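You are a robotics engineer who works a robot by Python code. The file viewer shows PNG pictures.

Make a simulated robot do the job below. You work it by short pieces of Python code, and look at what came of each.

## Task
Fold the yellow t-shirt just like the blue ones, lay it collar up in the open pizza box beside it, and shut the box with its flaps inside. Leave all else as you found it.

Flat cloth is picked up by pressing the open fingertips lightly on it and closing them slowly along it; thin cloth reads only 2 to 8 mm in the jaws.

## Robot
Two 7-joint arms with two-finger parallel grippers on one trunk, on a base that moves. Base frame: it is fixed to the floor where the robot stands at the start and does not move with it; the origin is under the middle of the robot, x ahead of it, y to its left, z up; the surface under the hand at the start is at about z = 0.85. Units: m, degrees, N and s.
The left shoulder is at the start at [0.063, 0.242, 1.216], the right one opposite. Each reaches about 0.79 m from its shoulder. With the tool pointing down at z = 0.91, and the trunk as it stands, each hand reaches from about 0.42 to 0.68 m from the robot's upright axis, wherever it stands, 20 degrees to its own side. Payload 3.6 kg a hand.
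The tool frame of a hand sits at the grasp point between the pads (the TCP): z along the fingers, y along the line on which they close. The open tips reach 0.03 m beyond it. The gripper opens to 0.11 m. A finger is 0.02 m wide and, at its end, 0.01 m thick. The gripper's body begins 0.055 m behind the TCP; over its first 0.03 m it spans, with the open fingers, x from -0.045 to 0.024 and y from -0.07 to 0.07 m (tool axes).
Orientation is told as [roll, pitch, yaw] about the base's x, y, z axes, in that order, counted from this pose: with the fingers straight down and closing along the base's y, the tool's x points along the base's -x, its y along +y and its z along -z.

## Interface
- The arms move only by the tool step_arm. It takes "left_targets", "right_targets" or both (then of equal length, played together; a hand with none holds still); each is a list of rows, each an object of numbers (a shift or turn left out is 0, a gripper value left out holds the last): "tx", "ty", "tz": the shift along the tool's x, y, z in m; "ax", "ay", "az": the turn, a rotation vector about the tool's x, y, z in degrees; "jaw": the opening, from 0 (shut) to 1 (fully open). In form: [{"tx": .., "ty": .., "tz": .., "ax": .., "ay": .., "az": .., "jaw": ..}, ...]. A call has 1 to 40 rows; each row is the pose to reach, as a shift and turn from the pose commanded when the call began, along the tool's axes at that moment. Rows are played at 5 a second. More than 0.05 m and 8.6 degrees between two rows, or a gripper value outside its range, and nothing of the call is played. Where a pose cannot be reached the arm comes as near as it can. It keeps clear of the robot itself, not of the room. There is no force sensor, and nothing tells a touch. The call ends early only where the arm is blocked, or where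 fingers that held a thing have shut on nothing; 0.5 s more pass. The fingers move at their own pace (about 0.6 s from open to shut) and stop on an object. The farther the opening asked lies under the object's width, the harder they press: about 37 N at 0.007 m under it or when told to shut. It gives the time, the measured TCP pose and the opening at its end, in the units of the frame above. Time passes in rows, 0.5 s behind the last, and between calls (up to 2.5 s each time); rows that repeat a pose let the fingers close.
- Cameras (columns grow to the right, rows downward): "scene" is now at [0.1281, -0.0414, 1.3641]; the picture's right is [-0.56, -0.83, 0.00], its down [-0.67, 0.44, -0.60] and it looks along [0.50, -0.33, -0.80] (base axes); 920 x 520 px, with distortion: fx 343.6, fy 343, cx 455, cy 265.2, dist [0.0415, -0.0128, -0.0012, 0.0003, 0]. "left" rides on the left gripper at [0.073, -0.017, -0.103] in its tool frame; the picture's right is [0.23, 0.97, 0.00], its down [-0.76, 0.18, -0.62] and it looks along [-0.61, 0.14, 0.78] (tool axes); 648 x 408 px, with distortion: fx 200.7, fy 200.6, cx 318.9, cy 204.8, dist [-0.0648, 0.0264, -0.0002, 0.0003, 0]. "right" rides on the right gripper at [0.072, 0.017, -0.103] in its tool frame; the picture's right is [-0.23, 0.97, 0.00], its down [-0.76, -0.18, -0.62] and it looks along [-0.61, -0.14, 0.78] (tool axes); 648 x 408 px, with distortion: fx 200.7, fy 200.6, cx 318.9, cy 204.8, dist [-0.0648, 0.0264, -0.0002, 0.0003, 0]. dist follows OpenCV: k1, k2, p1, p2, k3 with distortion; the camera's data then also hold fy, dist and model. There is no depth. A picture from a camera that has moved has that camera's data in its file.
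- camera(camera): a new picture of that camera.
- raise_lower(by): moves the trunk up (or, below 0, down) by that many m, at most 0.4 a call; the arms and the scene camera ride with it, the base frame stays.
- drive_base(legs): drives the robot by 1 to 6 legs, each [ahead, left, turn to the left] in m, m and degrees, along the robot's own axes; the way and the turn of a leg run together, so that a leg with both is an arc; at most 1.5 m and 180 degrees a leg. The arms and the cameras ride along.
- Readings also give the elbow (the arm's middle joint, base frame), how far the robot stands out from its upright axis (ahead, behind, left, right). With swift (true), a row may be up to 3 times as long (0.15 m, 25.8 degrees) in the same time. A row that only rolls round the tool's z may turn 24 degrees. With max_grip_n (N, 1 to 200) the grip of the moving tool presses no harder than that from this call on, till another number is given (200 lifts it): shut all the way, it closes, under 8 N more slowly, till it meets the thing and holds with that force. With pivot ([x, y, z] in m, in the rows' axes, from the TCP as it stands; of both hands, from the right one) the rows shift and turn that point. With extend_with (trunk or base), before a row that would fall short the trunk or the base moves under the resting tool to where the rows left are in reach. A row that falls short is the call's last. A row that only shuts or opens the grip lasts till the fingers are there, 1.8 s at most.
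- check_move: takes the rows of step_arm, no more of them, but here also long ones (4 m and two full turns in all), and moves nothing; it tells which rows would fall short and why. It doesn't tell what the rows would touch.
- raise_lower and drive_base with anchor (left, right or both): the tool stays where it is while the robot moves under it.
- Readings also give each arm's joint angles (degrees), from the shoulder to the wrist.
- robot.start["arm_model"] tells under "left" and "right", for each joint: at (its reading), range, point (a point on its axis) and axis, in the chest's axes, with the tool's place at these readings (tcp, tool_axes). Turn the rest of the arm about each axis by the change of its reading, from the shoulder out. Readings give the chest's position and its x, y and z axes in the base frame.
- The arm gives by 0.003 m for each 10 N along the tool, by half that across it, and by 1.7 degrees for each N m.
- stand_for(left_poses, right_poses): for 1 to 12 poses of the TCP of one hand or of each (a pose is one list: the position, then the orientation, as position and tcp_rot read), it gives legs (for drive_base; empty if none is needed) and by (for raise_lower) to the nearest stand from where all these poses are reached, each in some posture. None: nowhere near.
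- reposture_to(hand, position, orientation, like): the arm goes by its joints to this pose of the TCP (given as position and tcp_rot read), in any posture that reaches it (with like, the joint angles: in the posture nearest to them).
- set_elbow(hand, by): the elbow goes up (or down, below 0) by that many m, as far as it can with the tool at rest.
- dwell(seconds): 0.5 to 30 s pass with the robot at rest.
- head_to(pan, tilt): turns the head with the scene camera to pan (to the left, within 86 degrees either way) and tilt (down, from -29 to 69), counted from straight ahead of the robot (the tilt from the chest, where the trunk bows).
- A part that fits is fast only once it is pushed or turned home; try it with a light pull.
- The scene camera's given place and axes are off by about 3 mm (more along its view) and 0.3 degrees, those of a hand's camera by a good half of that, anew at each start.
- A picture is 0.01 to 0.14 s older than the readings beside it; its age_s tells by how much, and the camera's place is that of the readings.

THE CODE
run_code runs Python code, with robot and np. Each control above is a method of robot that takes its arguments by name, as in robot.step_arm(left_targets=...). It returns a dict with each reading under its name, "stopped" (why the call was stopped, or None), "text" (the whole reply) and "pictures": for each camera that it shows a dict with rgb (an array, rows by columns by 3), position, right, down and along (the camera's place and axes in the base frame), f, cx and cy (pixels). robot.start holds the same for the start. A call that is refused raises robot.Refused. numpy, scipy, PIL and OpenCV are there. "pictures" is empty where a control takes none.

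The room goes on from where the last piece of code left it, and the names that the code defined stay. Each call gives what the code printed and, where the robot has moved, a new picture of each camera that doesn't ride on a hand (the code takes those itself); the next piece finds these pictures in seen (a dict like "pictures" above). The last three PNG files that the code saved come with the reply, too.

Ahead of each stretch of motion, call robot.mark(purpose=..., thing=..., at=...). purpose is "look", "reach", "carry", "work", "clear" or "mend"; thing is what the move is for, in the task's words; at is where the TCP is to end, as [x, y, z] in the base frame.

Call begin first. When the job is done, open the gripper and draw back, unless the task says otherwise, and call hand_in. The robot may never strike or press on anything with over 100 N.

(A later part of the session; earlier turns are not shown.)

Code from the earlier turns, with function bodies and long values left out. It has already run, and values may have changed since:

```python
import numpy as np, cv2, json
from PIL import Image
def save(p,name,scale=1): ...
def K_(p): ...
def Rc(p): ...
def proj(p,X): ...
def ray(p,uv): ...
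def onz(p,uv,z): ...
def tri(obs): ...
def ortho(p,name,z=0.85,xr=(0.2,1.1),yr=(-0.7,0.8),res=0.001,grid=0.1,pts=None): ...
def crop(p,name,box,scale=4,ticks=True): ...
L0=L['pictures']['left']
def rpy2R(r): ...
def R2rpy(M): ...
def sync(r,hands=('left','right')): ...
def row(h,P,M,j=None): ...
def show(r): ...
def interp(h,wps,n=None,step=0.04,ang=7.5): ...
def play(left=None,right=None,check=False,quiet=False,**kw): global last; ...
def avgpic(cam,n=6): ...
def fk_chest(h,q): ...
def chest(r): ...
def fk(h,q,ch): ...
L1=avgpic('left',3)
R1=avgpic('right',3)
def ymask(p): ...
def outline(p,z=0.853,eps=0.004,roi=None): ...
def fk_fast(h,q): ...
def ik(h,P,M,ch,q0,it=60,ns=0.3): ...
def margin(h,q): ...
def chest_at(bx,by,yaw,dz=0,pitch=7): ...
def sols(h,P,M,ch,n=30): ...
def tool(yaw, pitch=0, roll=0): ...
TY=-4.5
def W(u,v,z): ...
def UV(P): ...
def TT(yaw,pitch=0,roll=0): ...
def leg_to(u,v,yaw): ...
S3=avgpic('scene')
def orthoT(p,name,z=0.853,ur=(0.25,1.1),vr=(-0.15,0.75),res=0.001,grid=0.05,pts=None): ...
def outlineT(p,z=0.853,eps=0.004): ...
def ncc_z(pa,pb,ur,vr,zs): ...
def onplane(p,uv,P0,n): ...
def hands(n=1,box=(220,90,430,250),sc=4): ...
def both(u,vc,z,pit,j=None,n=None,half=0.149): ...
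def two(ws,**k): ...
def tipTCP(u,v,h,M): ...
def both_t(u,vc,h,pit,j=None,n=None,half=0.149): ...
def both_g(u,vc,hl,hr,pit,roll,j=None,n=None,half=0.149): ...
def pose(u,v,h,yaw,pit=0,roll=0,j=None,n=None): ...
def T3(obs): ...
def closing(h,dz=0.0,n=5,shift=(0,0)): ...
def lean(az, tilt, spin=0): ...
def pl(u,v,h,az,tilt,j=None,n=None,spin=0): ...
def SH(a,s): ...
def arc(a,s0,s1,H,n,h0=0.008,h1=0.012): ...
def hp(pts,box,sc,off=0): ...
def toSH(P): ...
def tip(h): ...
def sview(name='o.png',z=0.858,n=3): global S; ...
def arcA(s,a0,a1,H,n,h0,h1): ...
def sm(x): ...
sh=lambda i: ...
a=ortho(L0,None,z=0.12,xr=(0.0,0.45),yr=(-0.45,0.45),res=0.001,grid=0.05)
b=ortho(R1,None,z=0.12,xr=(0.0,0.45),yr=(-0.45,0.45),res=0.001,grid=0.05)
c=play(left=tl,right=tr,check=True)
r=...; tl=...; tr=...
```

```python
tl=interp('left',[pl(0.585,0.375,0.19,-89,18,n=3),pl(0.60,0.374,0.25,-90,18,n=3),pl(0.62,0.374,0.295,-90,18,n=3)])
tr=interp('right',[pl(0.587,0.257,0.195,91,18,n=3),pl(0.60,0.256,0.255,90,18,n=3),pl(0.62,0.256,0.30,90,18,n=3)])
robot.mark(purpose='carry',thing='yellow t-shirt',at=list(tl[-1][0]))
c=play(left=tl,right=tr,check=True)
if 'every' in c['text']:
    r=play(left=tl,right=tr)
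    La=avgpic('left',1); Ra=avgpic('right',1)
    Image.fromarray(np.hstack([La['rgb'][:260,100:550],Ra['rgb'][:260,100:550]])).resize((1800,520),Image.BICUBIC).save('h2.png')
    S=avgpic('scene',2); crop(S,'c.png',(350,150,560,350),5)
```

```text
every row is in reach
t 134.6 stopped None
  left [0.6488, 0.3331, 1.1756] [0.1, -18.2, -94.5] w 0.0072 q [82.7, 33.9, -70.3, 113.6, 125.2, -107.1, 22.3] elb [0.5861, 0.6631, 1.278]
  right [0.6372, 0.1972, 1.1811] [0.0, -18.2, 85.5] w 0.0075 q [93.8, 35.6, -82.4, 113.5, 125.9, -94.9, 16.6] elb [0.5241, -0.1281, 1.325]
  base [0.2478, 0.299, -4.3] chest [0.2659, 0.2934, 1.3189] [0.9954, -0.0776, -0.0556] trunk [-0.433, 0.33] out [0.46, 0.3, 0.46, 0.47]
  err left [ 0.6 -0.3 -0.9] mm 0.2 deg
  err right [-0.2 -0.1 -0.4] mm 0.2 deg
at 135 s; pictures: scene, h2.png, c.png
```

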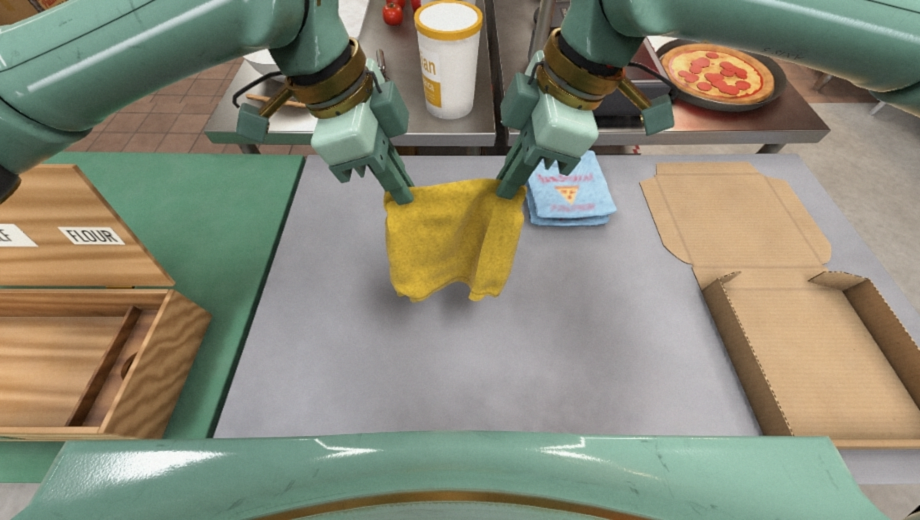

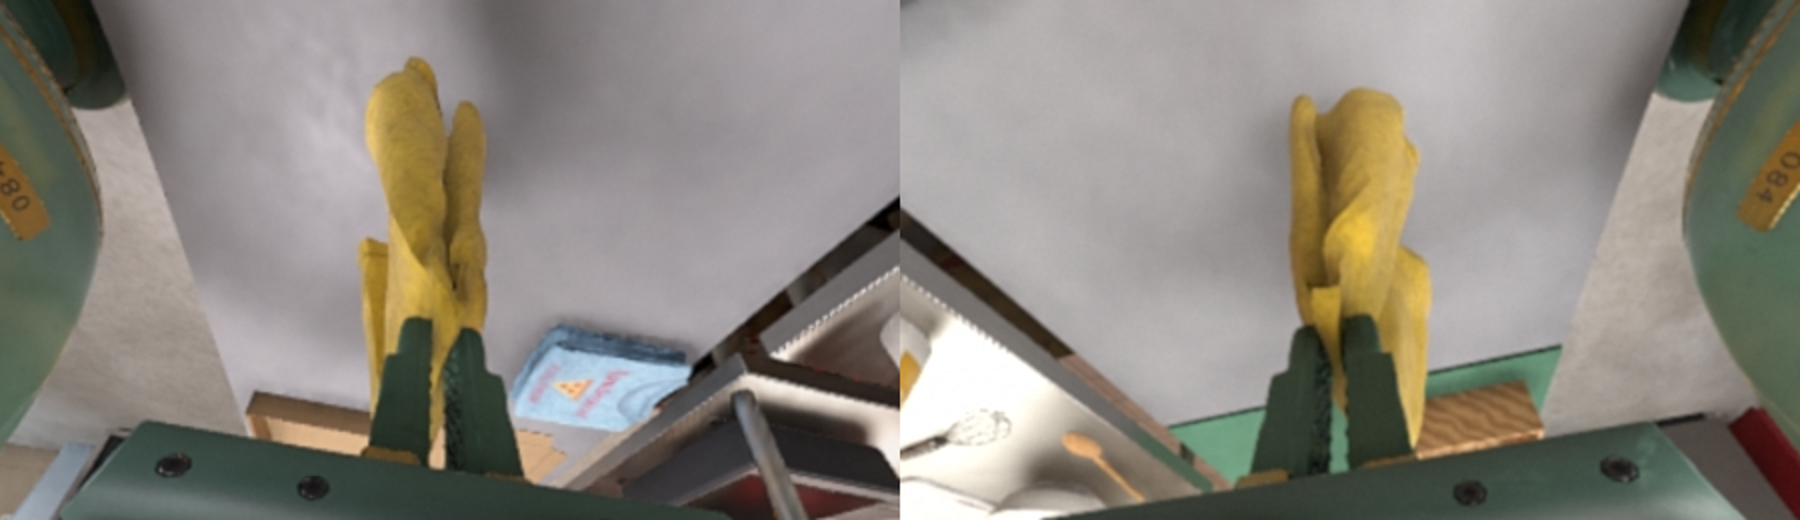

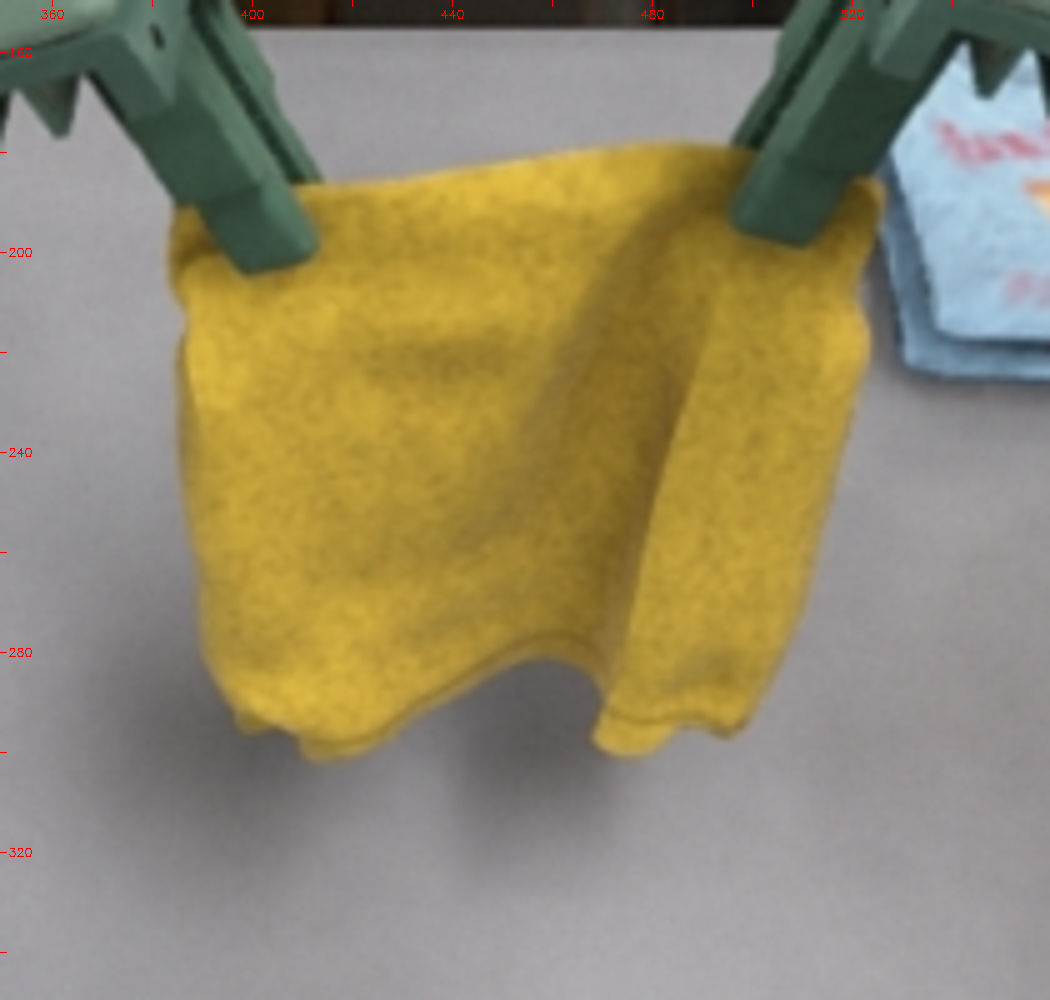

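```python
print('lowest',T3([(S,(413,301)),(La,(100+418/2,58/2))]))
robot.mark(purpose='carry',thing='yellow t-shirt',at=list(W(0.52,-0.24,1.176)))
lg=leg_to(0.12,-0.299,TY); print(lg)
last=robot.drive_base(legs=[lg]); show(last); sync(last)
print('tips',UV(tip('left')).round(3),UV(tip('right')).round(3))
S=avgpic('scene',3); S4=S
orthoT(S,'o.png',z=0.855,ur=(0.30,1.06),vr=(-0.60,0.0),res=0.0007,grid=0.05)
La=avgpic('left',1); Ra=avgpic('right',1)
Image.fromarray(np.hstack([La['rgb'][:260,100:550],Ra['rgb'][:260,100:550]])).resize((1800,520),Image.BICUBIC).save('h2.png')
```

```text
lowest (array([0.5885, 0.39  , 0.9158]), [array([-2. ,  1.5]), array([1.3, 3.8])])
[-0.1046527716754772, -0.6163390449992904, -0.20000000000000018]
t 139.5 stopped None
  left [0.4952, -0.2742, 1.1753] [0.1, -18.2, -95.0] w 0.0072 q [82.7, 34.0, -70.3, 113.7, 125.1, -107.0, 22.3] elb [0.4359, 0.057, 1.278]
  right [0.483, -0.4101, 1.1806] [0.0, -18.2, 84.9] w 0.0075 q [93.7, 35.6, -82.4, 113.4, 125.9, -94.8, 16.5] elb [0.3661, -0.7329, 1.3239]
  base [0.0877, -0.3066, -4.9] chest [0.112, -0.3101, 1.3189] [0.9947, -0.087, -0.0555] trunk [-0.432, 0.331] out [0.46, 0.31, 0.46, 0.47]
tips [ 0.515 -0.244  1.147] [ 0.514 -0.362  1.152]
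at 140 s; pictures: scene, o.png, h2.png
```

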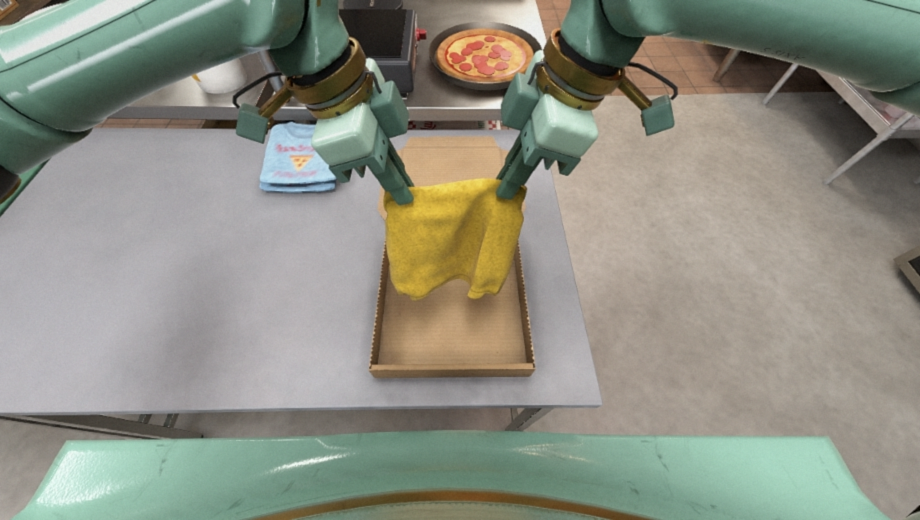

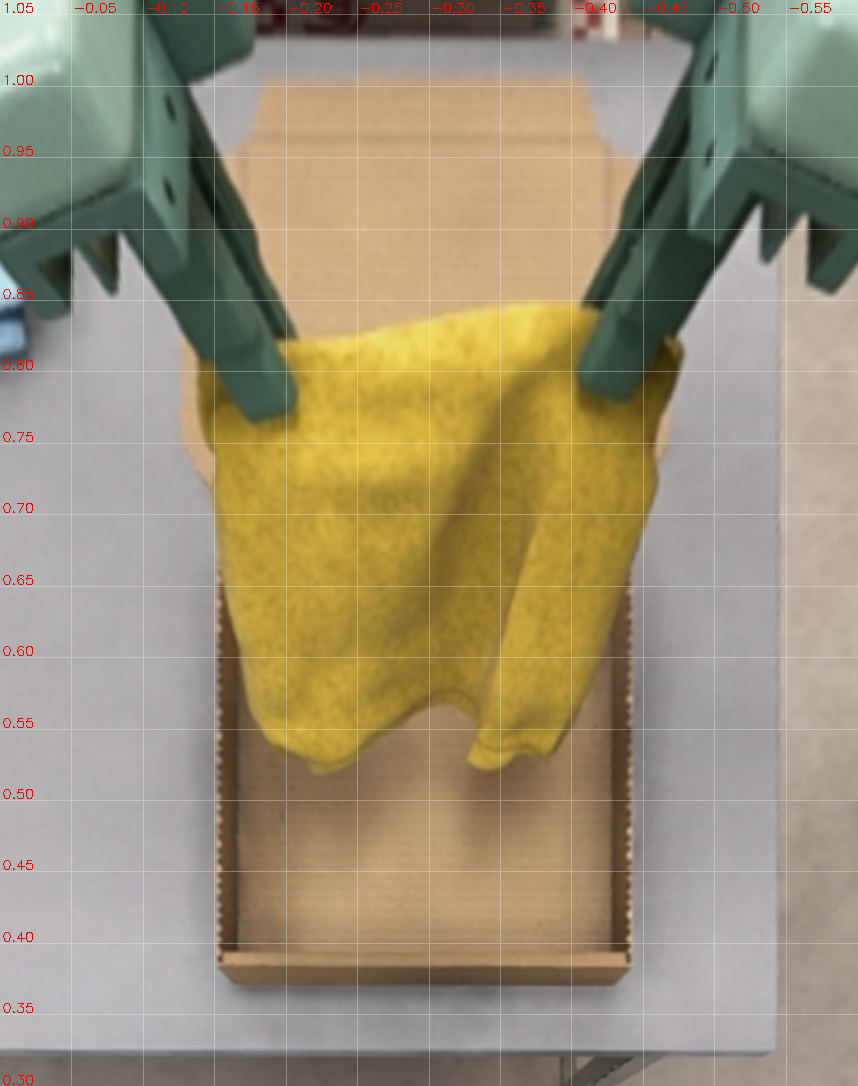

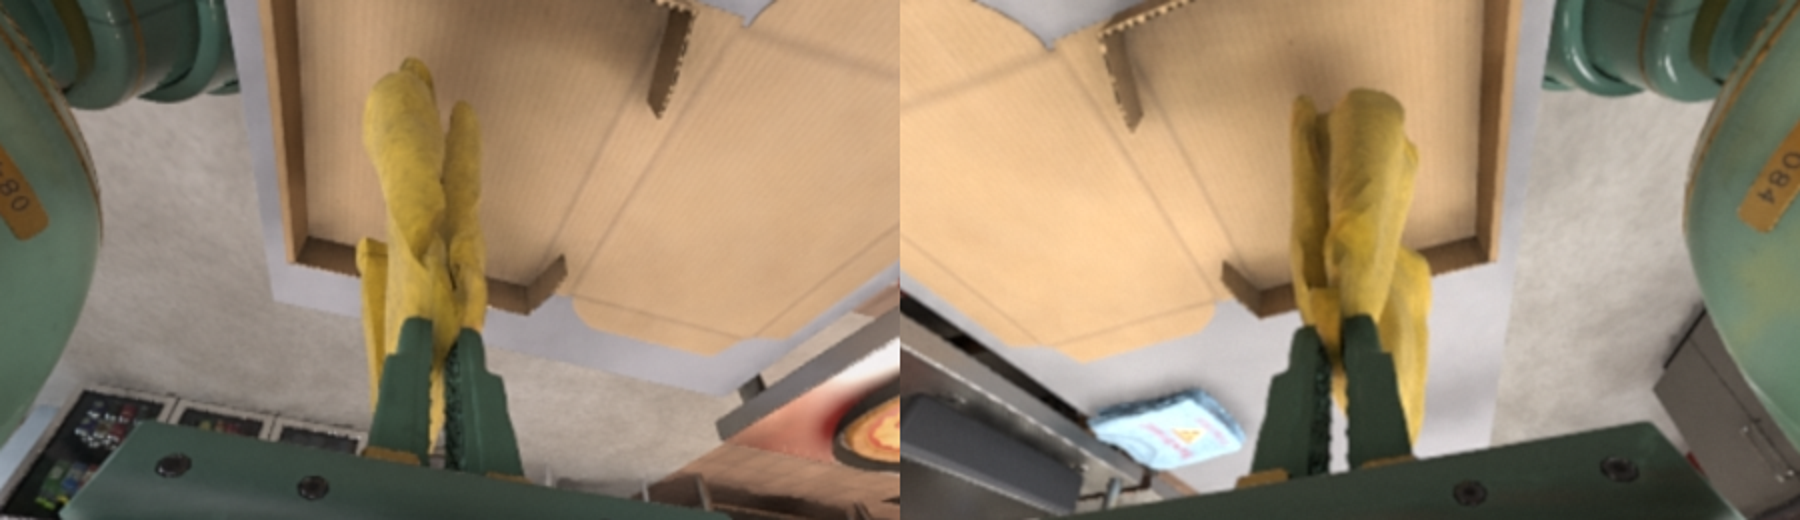

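```python
VB=-0.297
def bothp(u,h,pit=0,j=None,n=None,half=0.059,roll=18):
    return pose(u,VB+half,h,-90,pit,-roll,j,n),pose(u,VB-half,h+0.005,90,pit,roll,j,n)
ws=[bothp(0.58,0.292,0,n=3),bothp(0.635,0.275,0,n=3),bothp(0.645,0.255,0,n=2),bothp(0.64,0.235,0,n=1),bothp(0.622,0.213,-2,n=1),bothp(0.59,0.187,-4,n=2),bothp(0.52,0.122,-9,n=3)]
ws2=[bothp(0.45,0.06,-14,n=3),bothp(0.424,0.028,-15,n=2)]
tl,tr=two(ws); a,b=two(ws+ws2)
robot.mark(purpose='carry',thing='yellow t-shirt',at=list(a[-1][0]))
c=play(left=a,right=b,check=True)
if 'every' in c['text']:
    r=play(left=tl,right=tr)
    La=avgpic('left',1); Ra=avgpic('right',1)
    Image.fromarray(np.hstack([La['rgb'][:260,100:550],Ra['rgb'][:260,100:550]])).resize((1800,520),Image.BICUBIC).save('h2.png')
    S=avgpic('scene',2); crop(S,'c.png',(350,190,560,390),5)
```

```text
every row is in reach
t 143.5 stopped None
  left [0.4954, -0.2685, 1.0034] [9.6, -17.8, -97.4] w 0.0072 q [56.1, 35.7, -72.6, 115.0, 84.7, -91.8, 9.5] elb [0.386, 0.0692, 1.162]
  right [0.485, -0.4039, 1.0081] [-9.2, -17.7, 88.3] w 0.0075 q [70.1, 34.9, -88.0, 113.7, 86.1, -80.5, 11.1] elb [0.3469, -0.7282, 1.212]
  base [0.0877, -0.3066, -4.9] chest [0.1122, -0.3099, 1.3184] [0.9946, -0.087, -0.0558] trunk [-0.432, 0.331] out [0.45, 0.31, 0.47, 0.46]
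  err left [-0.6 -0.   0.2] mm 0.2 deg
  err right [-0.3  0.7 -0.1] mm 0.3 deg
at 144 s; pictures: scene, h2.png, c.png
```

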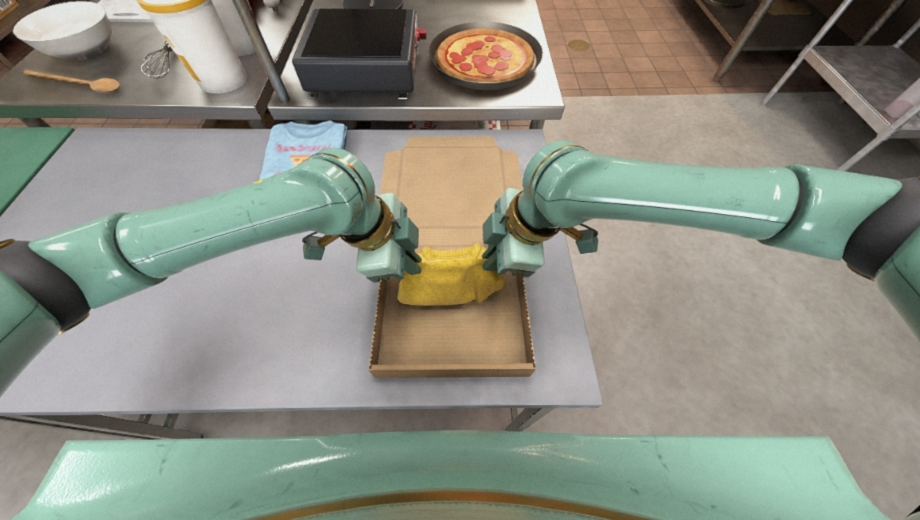

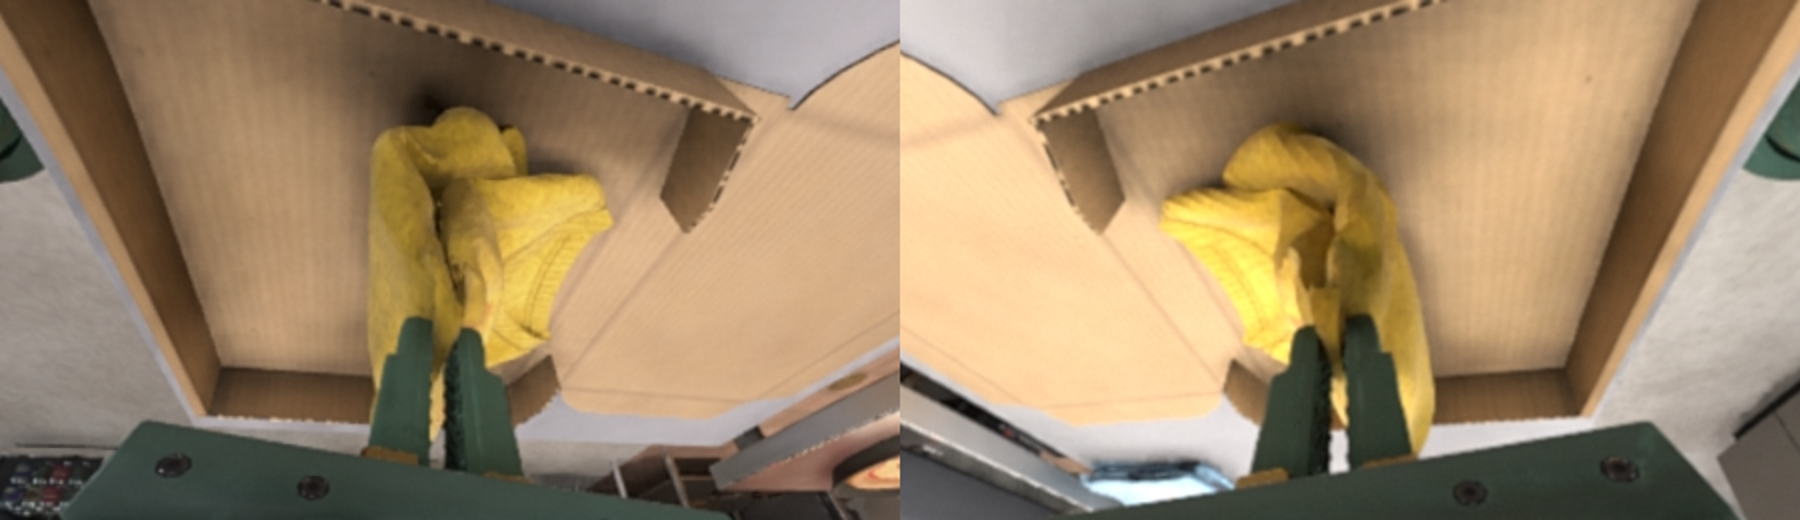

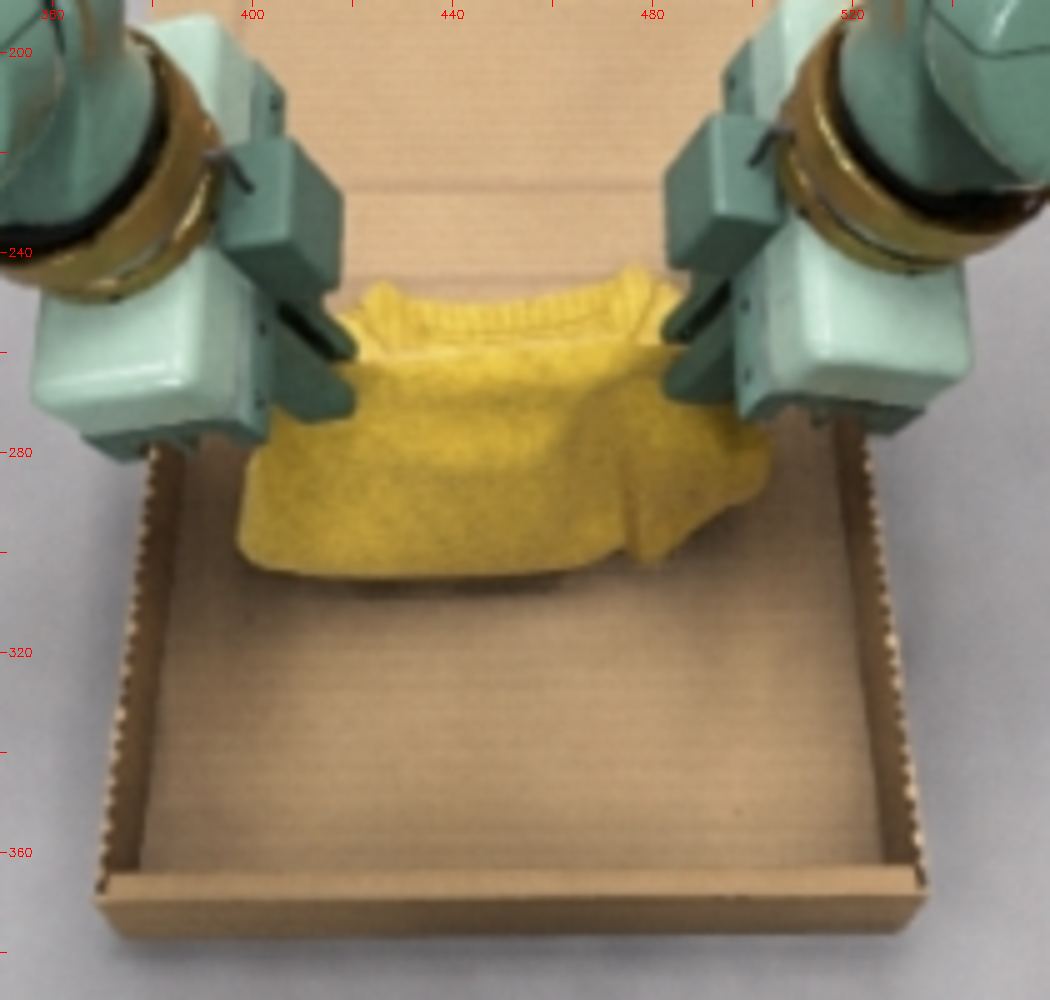

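```python
ws=[bothp(0.46,0.085,-12,n=3),bothp(0.428,0.05,-14,n=2),bothp(0.423,0.03,-14,n=2)]
tl,tr=two(ws)
robot.mark(purpose='carry',thing='yellow t-shirt',at=list(tl[-1][0]))
r=play(left=tl,right=tr)
La=avgpic('left',1); Ra=avgpic('right',1)
Image.fromarray(np.hstack([La['rgb'][:260,100:648],Ra['rgb'][:260,0:548]])).resize((1918,455),Image.BICUBIC).save('h2.png')
S=avgpic('scene',2); crop(S,'c.png',(350,190,560,390),5)
```

```text
t 145.5 stopped None
  left [0.3964, -0.2603, 0.9109] [14.6, -17.6, -99.0] w 0.0072 q [38.0, 38.8, -81.0, 123.9, 53.2, -83.7, 15.5] elb [0.3201, 0.089, 1.106]
  right [0.3855, -0.3961, 0.9157] [-14.6, -17.5, 89.8] w 0.0075 q [52.8, 36.9, -96.3, 123.6, 53.3, -78.2, 24.4] elb [0.2959, -0.733, 1.142]
  base [0.0877, -0.3066, -4.9] chest [0.1118, -0.3097, 1.3184] [0.9947, -0.087, -0.0555] trunk [-0.432, 0.331] out [0.34, 0.31, 0.48, 0.47]
  err left [-0.5  0.4  0.2] mm 0.2 deg
  err right [-0.7  0.7  0. ] mm 0.2 deg
at 146 s; pictures: scene, h2.png, c.png
```

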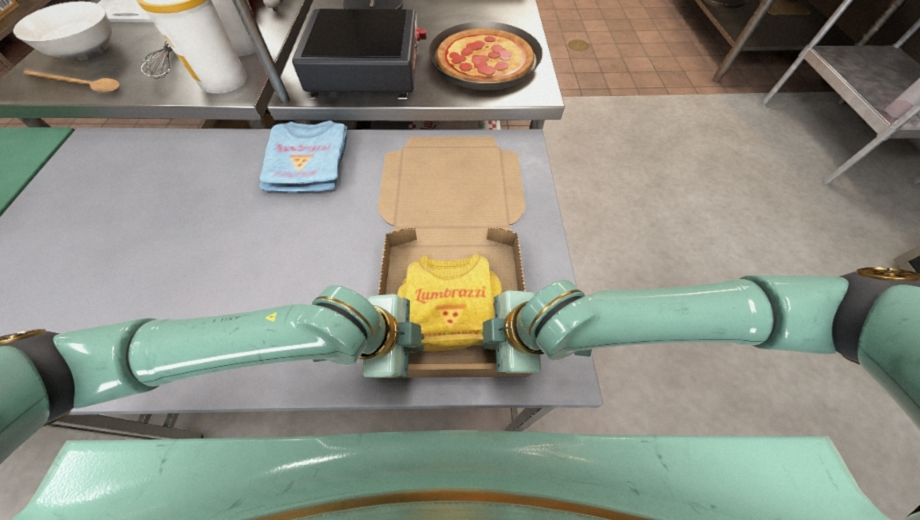

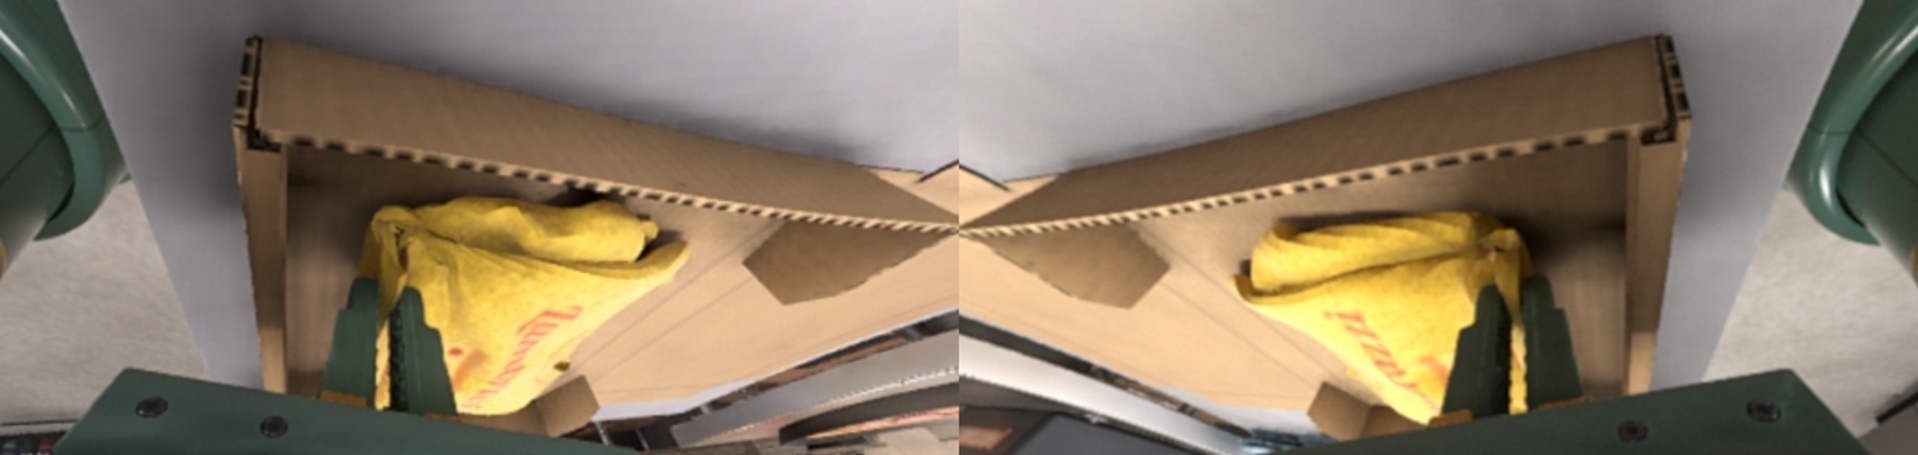

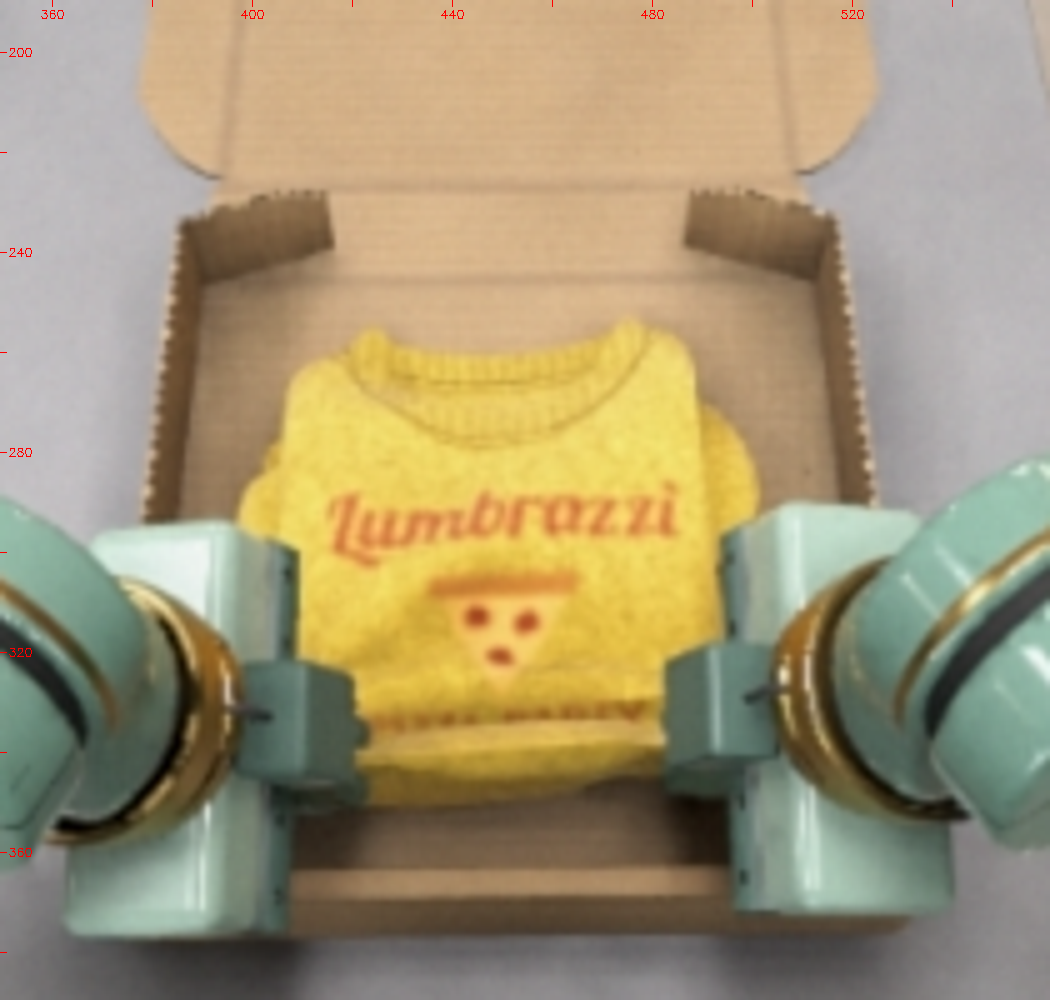

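```python
import inspect
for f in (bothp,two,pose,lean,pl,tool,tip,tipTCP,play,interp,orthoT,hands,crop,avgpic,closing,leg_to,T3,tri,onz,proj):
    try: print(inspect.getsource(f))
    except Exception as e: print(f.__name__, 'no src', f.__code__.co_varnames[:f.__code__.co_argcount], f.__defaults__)
p=avgpic('scene',4)
print(type(p), p.keys() if hasattr(p,'keys') else '')
print(tip('left'),tip('right'))
```

```text
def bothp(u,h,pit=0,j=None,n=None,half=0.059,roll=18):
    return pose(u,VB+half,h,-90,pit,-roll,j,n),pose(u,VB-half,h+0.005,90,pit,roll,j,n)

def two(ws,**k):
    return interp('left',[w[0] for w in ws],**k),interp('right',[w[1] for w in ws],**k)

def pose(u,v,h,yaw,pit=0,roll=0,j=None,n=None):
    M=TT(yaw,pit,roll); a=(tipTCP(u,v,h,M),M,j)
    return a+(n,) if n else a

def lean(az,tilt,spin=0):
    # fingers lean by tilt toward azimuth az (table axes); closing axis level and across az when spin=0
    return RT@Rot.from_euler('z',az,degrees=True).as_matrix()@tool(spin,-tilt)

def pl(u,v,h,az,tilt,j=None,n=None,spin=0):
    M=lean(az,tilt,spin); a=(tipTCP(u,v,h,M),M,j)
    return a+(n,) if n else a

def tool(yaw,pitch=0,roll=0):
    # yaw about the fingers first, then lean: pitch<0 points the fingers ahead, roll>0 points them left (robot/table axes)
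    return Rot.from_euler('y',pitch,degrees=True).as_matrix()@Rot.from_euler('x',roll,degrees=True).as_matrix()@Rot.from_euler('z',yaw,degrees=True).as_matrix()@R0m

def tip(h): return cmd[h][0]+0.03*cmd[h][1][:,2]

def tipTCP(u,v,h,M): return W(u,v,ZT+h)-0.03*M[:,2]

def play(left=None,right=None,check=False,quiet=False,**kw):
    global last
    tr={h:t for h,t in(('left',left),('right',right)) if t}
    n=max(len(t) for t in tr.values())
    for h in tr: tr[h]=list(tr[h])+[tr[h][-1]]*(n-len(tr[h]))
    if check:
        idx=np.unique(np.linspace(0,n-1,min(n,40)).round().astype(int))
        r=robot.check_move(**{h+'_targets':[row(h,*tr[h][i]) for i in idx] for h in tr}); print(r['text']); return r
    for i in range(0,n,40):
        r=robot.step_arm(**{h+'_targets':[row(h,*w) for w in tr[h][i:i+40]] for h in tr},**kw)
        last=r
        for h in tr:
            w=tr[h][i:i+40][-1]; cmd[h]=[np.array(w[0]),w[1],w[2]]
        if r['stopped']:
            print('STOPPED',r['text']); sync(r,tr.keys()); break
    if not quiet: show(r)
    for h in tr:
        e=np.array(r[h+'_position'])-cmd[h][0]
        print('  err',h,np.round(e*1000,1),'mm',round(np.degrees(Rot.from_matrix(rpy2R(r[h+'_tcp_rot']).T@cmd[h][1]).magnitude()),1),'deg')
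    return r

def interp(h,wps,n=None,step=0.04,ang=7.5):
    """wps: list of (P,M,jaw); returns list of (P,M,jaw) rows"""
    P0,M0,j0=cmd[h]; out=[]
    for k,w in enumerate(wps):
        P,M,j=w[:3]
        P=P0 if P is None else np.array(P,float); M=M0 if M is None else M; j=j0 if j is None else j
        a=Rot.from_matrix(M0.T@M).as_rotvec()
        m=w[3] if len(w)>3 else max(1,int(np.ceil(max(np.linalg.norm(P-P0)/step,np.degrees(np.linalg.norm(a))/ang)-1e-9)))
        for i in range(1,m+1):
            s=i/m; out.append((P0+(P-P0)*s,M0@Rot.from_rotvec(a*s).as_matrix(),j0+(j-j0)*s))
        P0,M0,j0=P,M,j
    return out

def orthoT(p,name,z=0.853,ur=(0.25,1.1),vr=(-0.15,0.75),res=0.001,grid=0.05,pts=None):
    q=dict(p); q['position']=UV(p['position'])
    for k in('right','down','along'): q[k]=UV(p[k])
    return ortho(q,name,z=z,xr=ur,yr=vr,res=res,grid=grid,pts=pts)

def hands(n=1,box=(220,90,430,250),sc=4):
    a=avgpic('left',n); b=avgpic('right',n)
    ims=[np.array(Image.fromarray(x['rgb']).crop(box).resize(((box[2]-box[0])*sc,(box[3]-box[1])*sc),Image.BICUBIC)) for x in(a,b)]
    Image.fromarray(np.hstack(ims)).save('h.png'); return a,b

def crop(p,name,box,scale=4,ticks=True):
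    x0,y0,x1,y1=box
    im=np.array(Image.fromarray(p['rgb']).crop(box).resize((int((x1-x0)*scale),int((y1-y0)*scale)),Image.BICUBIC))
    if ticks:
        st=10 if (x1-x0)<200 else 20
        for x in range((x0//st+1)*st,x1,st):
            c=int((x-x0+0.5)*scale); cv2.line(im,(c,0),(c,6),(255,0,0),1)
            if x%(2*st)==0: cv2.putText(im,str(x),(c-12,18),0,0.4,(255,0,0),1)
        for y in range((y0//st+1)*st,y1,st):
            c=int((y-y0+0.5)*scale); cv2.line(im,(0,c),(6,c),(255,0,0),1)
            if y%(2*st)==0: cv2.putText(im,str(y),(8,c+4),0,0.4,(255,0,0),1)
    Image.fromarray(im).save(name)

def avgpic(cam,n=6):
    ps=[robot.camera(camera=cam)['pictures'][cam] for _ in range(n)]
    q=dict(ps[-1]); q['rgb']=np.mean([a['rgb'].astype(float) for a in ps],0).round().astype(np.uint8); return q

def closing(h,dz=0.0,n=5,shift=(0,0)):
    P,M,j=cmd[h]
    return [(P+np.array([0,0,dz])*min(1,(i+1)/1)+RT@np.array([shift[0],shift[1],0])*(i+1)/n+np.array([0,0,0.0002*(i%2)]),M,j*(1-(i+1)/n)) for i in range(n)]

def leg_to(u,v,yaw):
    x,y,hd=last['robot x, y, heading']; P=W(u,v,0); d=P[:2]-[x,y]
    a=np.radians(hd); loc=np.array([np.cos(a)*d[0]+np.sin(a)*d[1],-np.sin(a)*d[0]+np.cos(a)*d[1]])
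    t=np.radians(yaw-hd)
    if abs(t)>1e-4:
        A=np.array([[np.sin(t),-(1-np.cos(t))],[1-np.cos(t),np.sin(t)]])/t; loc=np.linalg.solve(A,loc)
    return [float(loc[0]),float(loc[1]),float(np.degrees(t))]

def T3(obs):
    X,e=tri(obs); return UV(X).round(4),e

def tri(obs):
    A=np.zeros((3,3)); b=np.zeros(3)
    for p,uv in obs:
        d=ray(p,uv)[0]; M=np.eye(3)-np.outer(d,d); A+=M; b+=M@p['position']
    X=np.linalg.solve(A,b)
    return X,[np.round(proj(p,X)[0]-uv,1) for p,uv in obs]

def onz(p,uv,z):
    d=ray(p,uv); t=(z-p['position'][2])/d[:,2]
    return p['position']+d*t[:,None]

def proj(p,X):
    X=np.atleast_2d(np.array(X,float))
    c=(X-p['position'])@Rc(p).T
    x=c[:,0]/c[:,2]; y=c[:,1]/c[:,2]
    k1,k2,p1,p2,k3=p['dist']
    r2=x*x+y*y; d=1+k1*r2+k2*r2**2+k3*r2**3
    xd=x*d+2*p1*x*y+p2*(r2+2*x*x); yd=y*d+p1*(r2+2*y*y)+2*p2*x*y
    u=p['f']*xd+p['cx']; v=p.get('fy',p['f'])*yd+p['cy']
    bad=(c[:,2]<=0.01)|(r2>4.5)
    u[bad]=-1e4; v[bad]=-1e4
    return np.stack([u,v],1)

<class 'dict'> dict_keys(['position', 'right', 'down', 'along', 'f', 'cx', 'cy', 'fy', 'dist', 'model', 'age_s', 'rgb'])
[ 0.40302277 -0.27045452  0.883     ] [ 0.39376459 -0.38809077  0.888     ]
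at 146 s; pictures: none, as the robot has not moved
```

```python
p=avgpic('scene',6); S5=p
Image.fromarray(p['rgb']).resize((1840,1040),Image.BICUBIC).save('s.png')
a=avgpic('left',3); b=avgpic('right',3)
Image.fromarray(np.hstack([a['rgb'],b['rgb']])).resize((1944,612),Image.BICUBIC).save('h.png')
orthoT(p,'o.png',z=0.865,ur=(0.3,1.1),vr=(-0.6,0.2),res=0.001)
print(last['text'])
```

```text
time: 145.5
left_position: [0.3964, -0.2603, 0.9109]
left_tcp_rot: [14.6, -17.6, -99.0]
left_grip_width: 0.0072
left_joint angles: [38.0, 38.8, -81.0, 123.9, 53.2, -83.7, 15.5]
left_elbow: [0.3201, 0.089, 1.106]
right_position: [0.3855, -0.3961, 0.9157]
right_tcp_rot: [-14.6, -17.5, 89.8]
right_grip_width: 0.0075
right_joint angles: [52.8, 36.9, -96.3, 123.6, 53.3, -78.2, 24.4]
right_elbow: [0.2959, -0.733, 1.142]
left joints allow a turn about the tool's z of: [240.0, -200.0]
right joints allow a turn about the tool's z of: [200.0, -240.0]
trunk travel left (down, up): [-0.432, 0.331]
robot x, y, heading: [0.0877, -0.3066, -4.9]
stands out: [0.34, 0.31, 0.48, 0.47]
chest position: [0.1118, -0.3097, 1.3184]
chest axes: [[0.9947, -0.087, -0.0555], [0.0871, 0.9962, 0.0], [0.0553, -0.0049, 0.9985]]
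head pan, tilt: [-0.1, 58.1]
at 146 s; pictures: s.png, h.png, o.png
```

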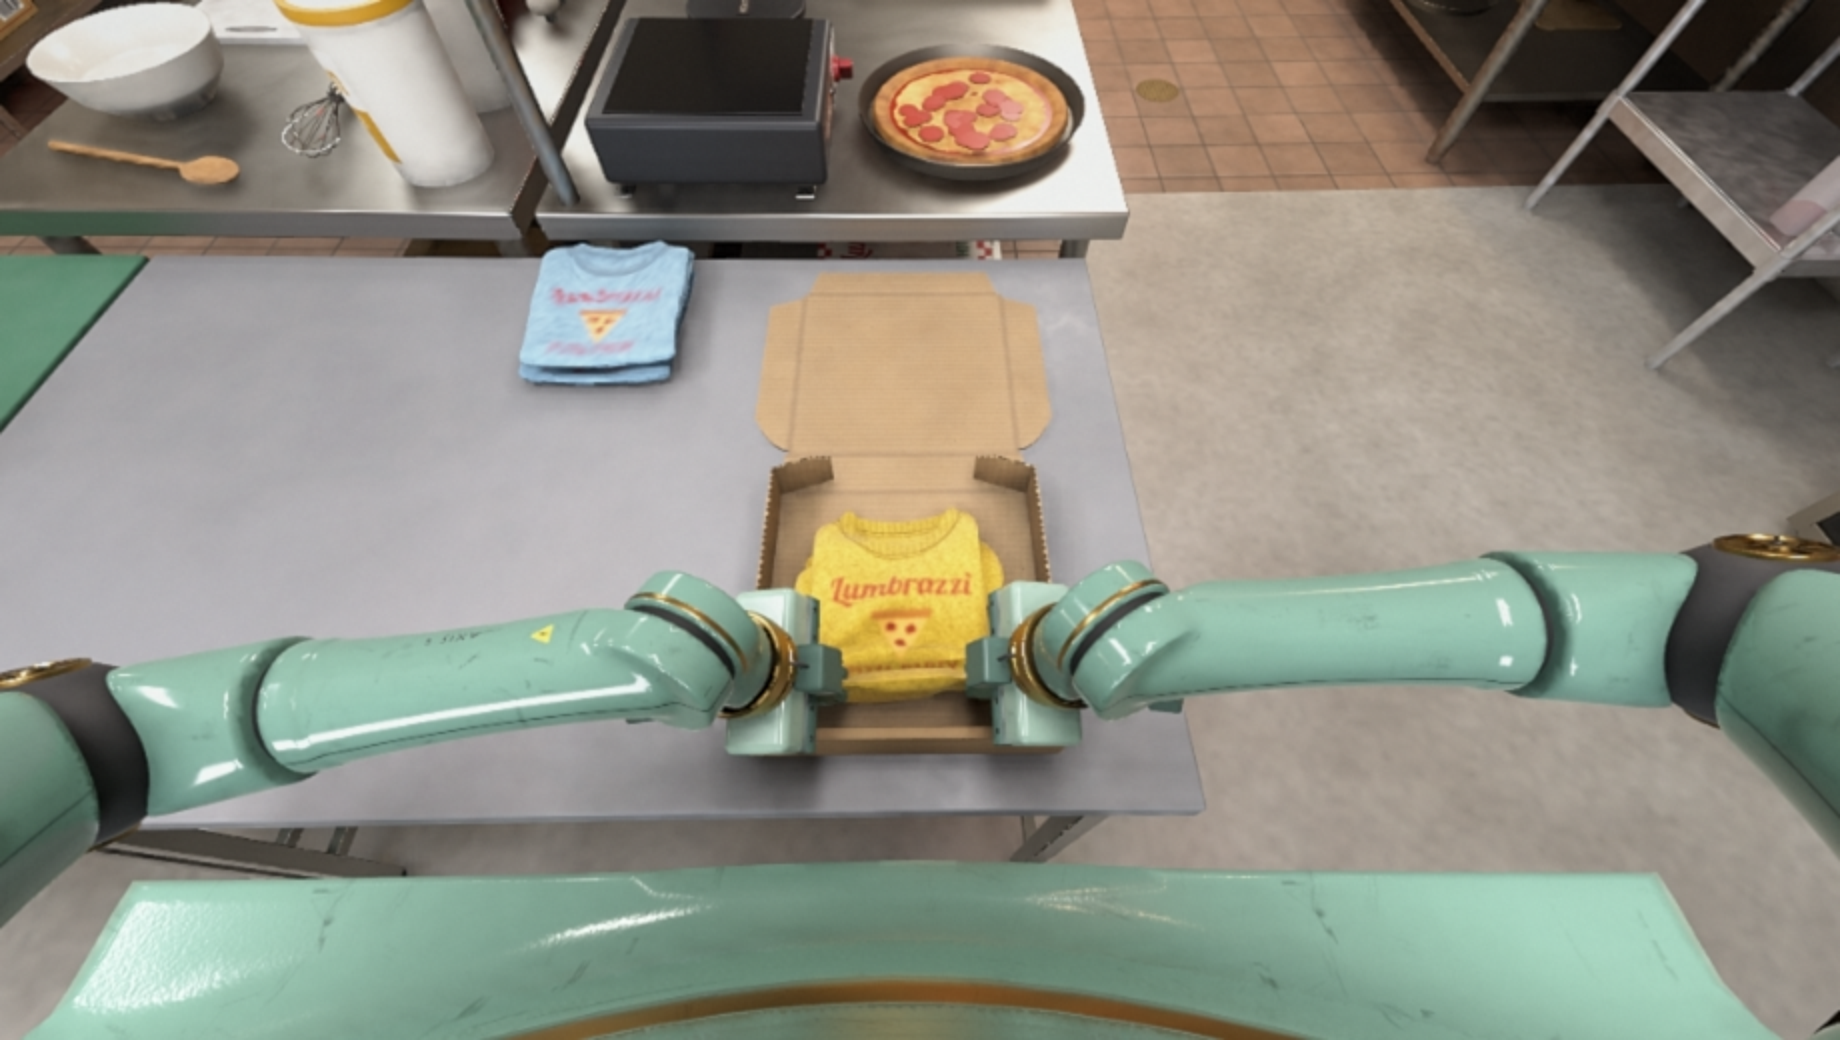

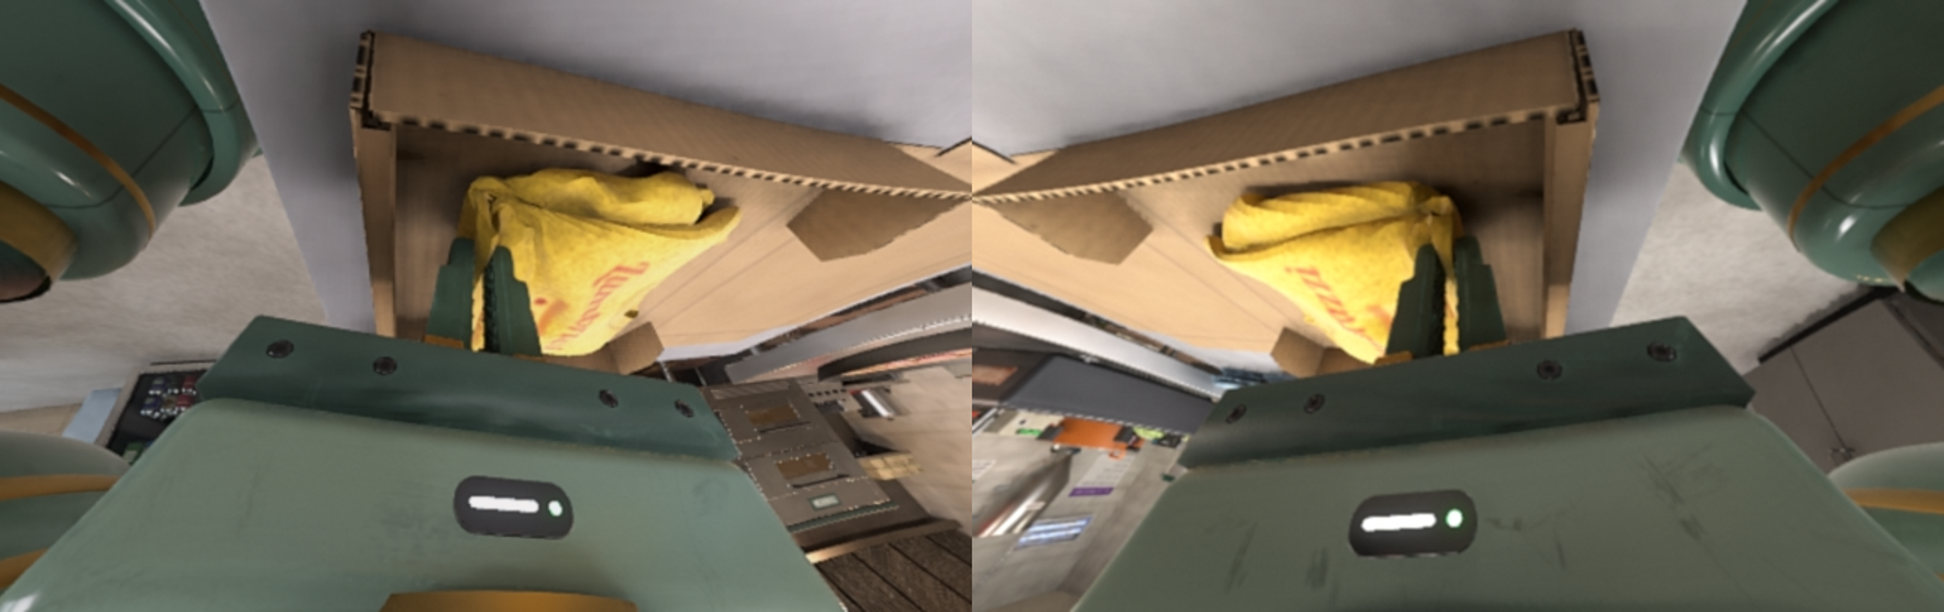

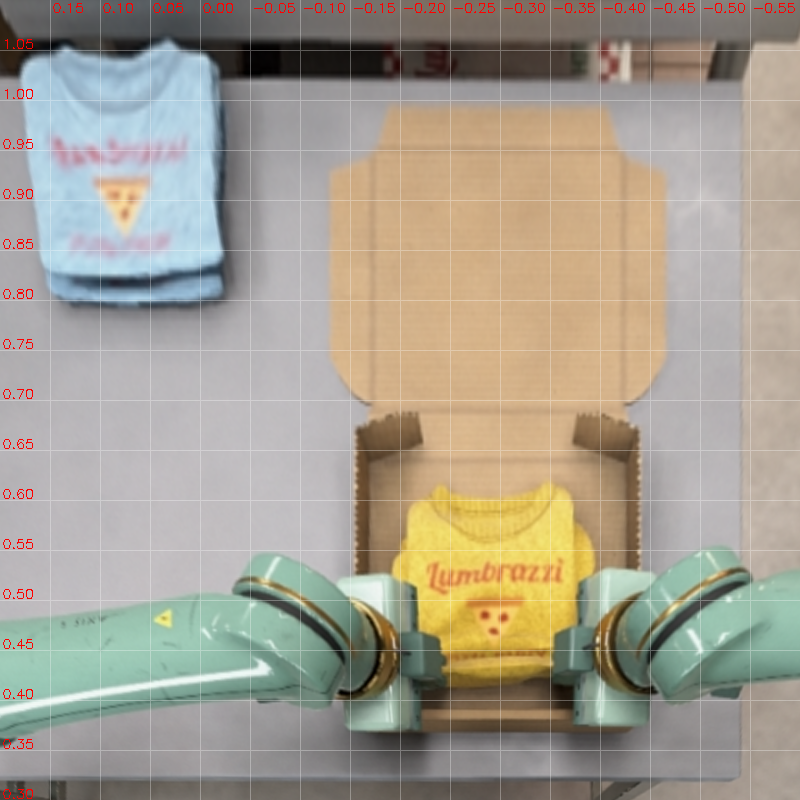

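```python
a,b=hands(4,box=(230,90,510,250),sc=3)
crop(S5,'c.png',(350,215,560,390),scale=6)
```

```text
at 146 s; pictures: h.png, c.png
```

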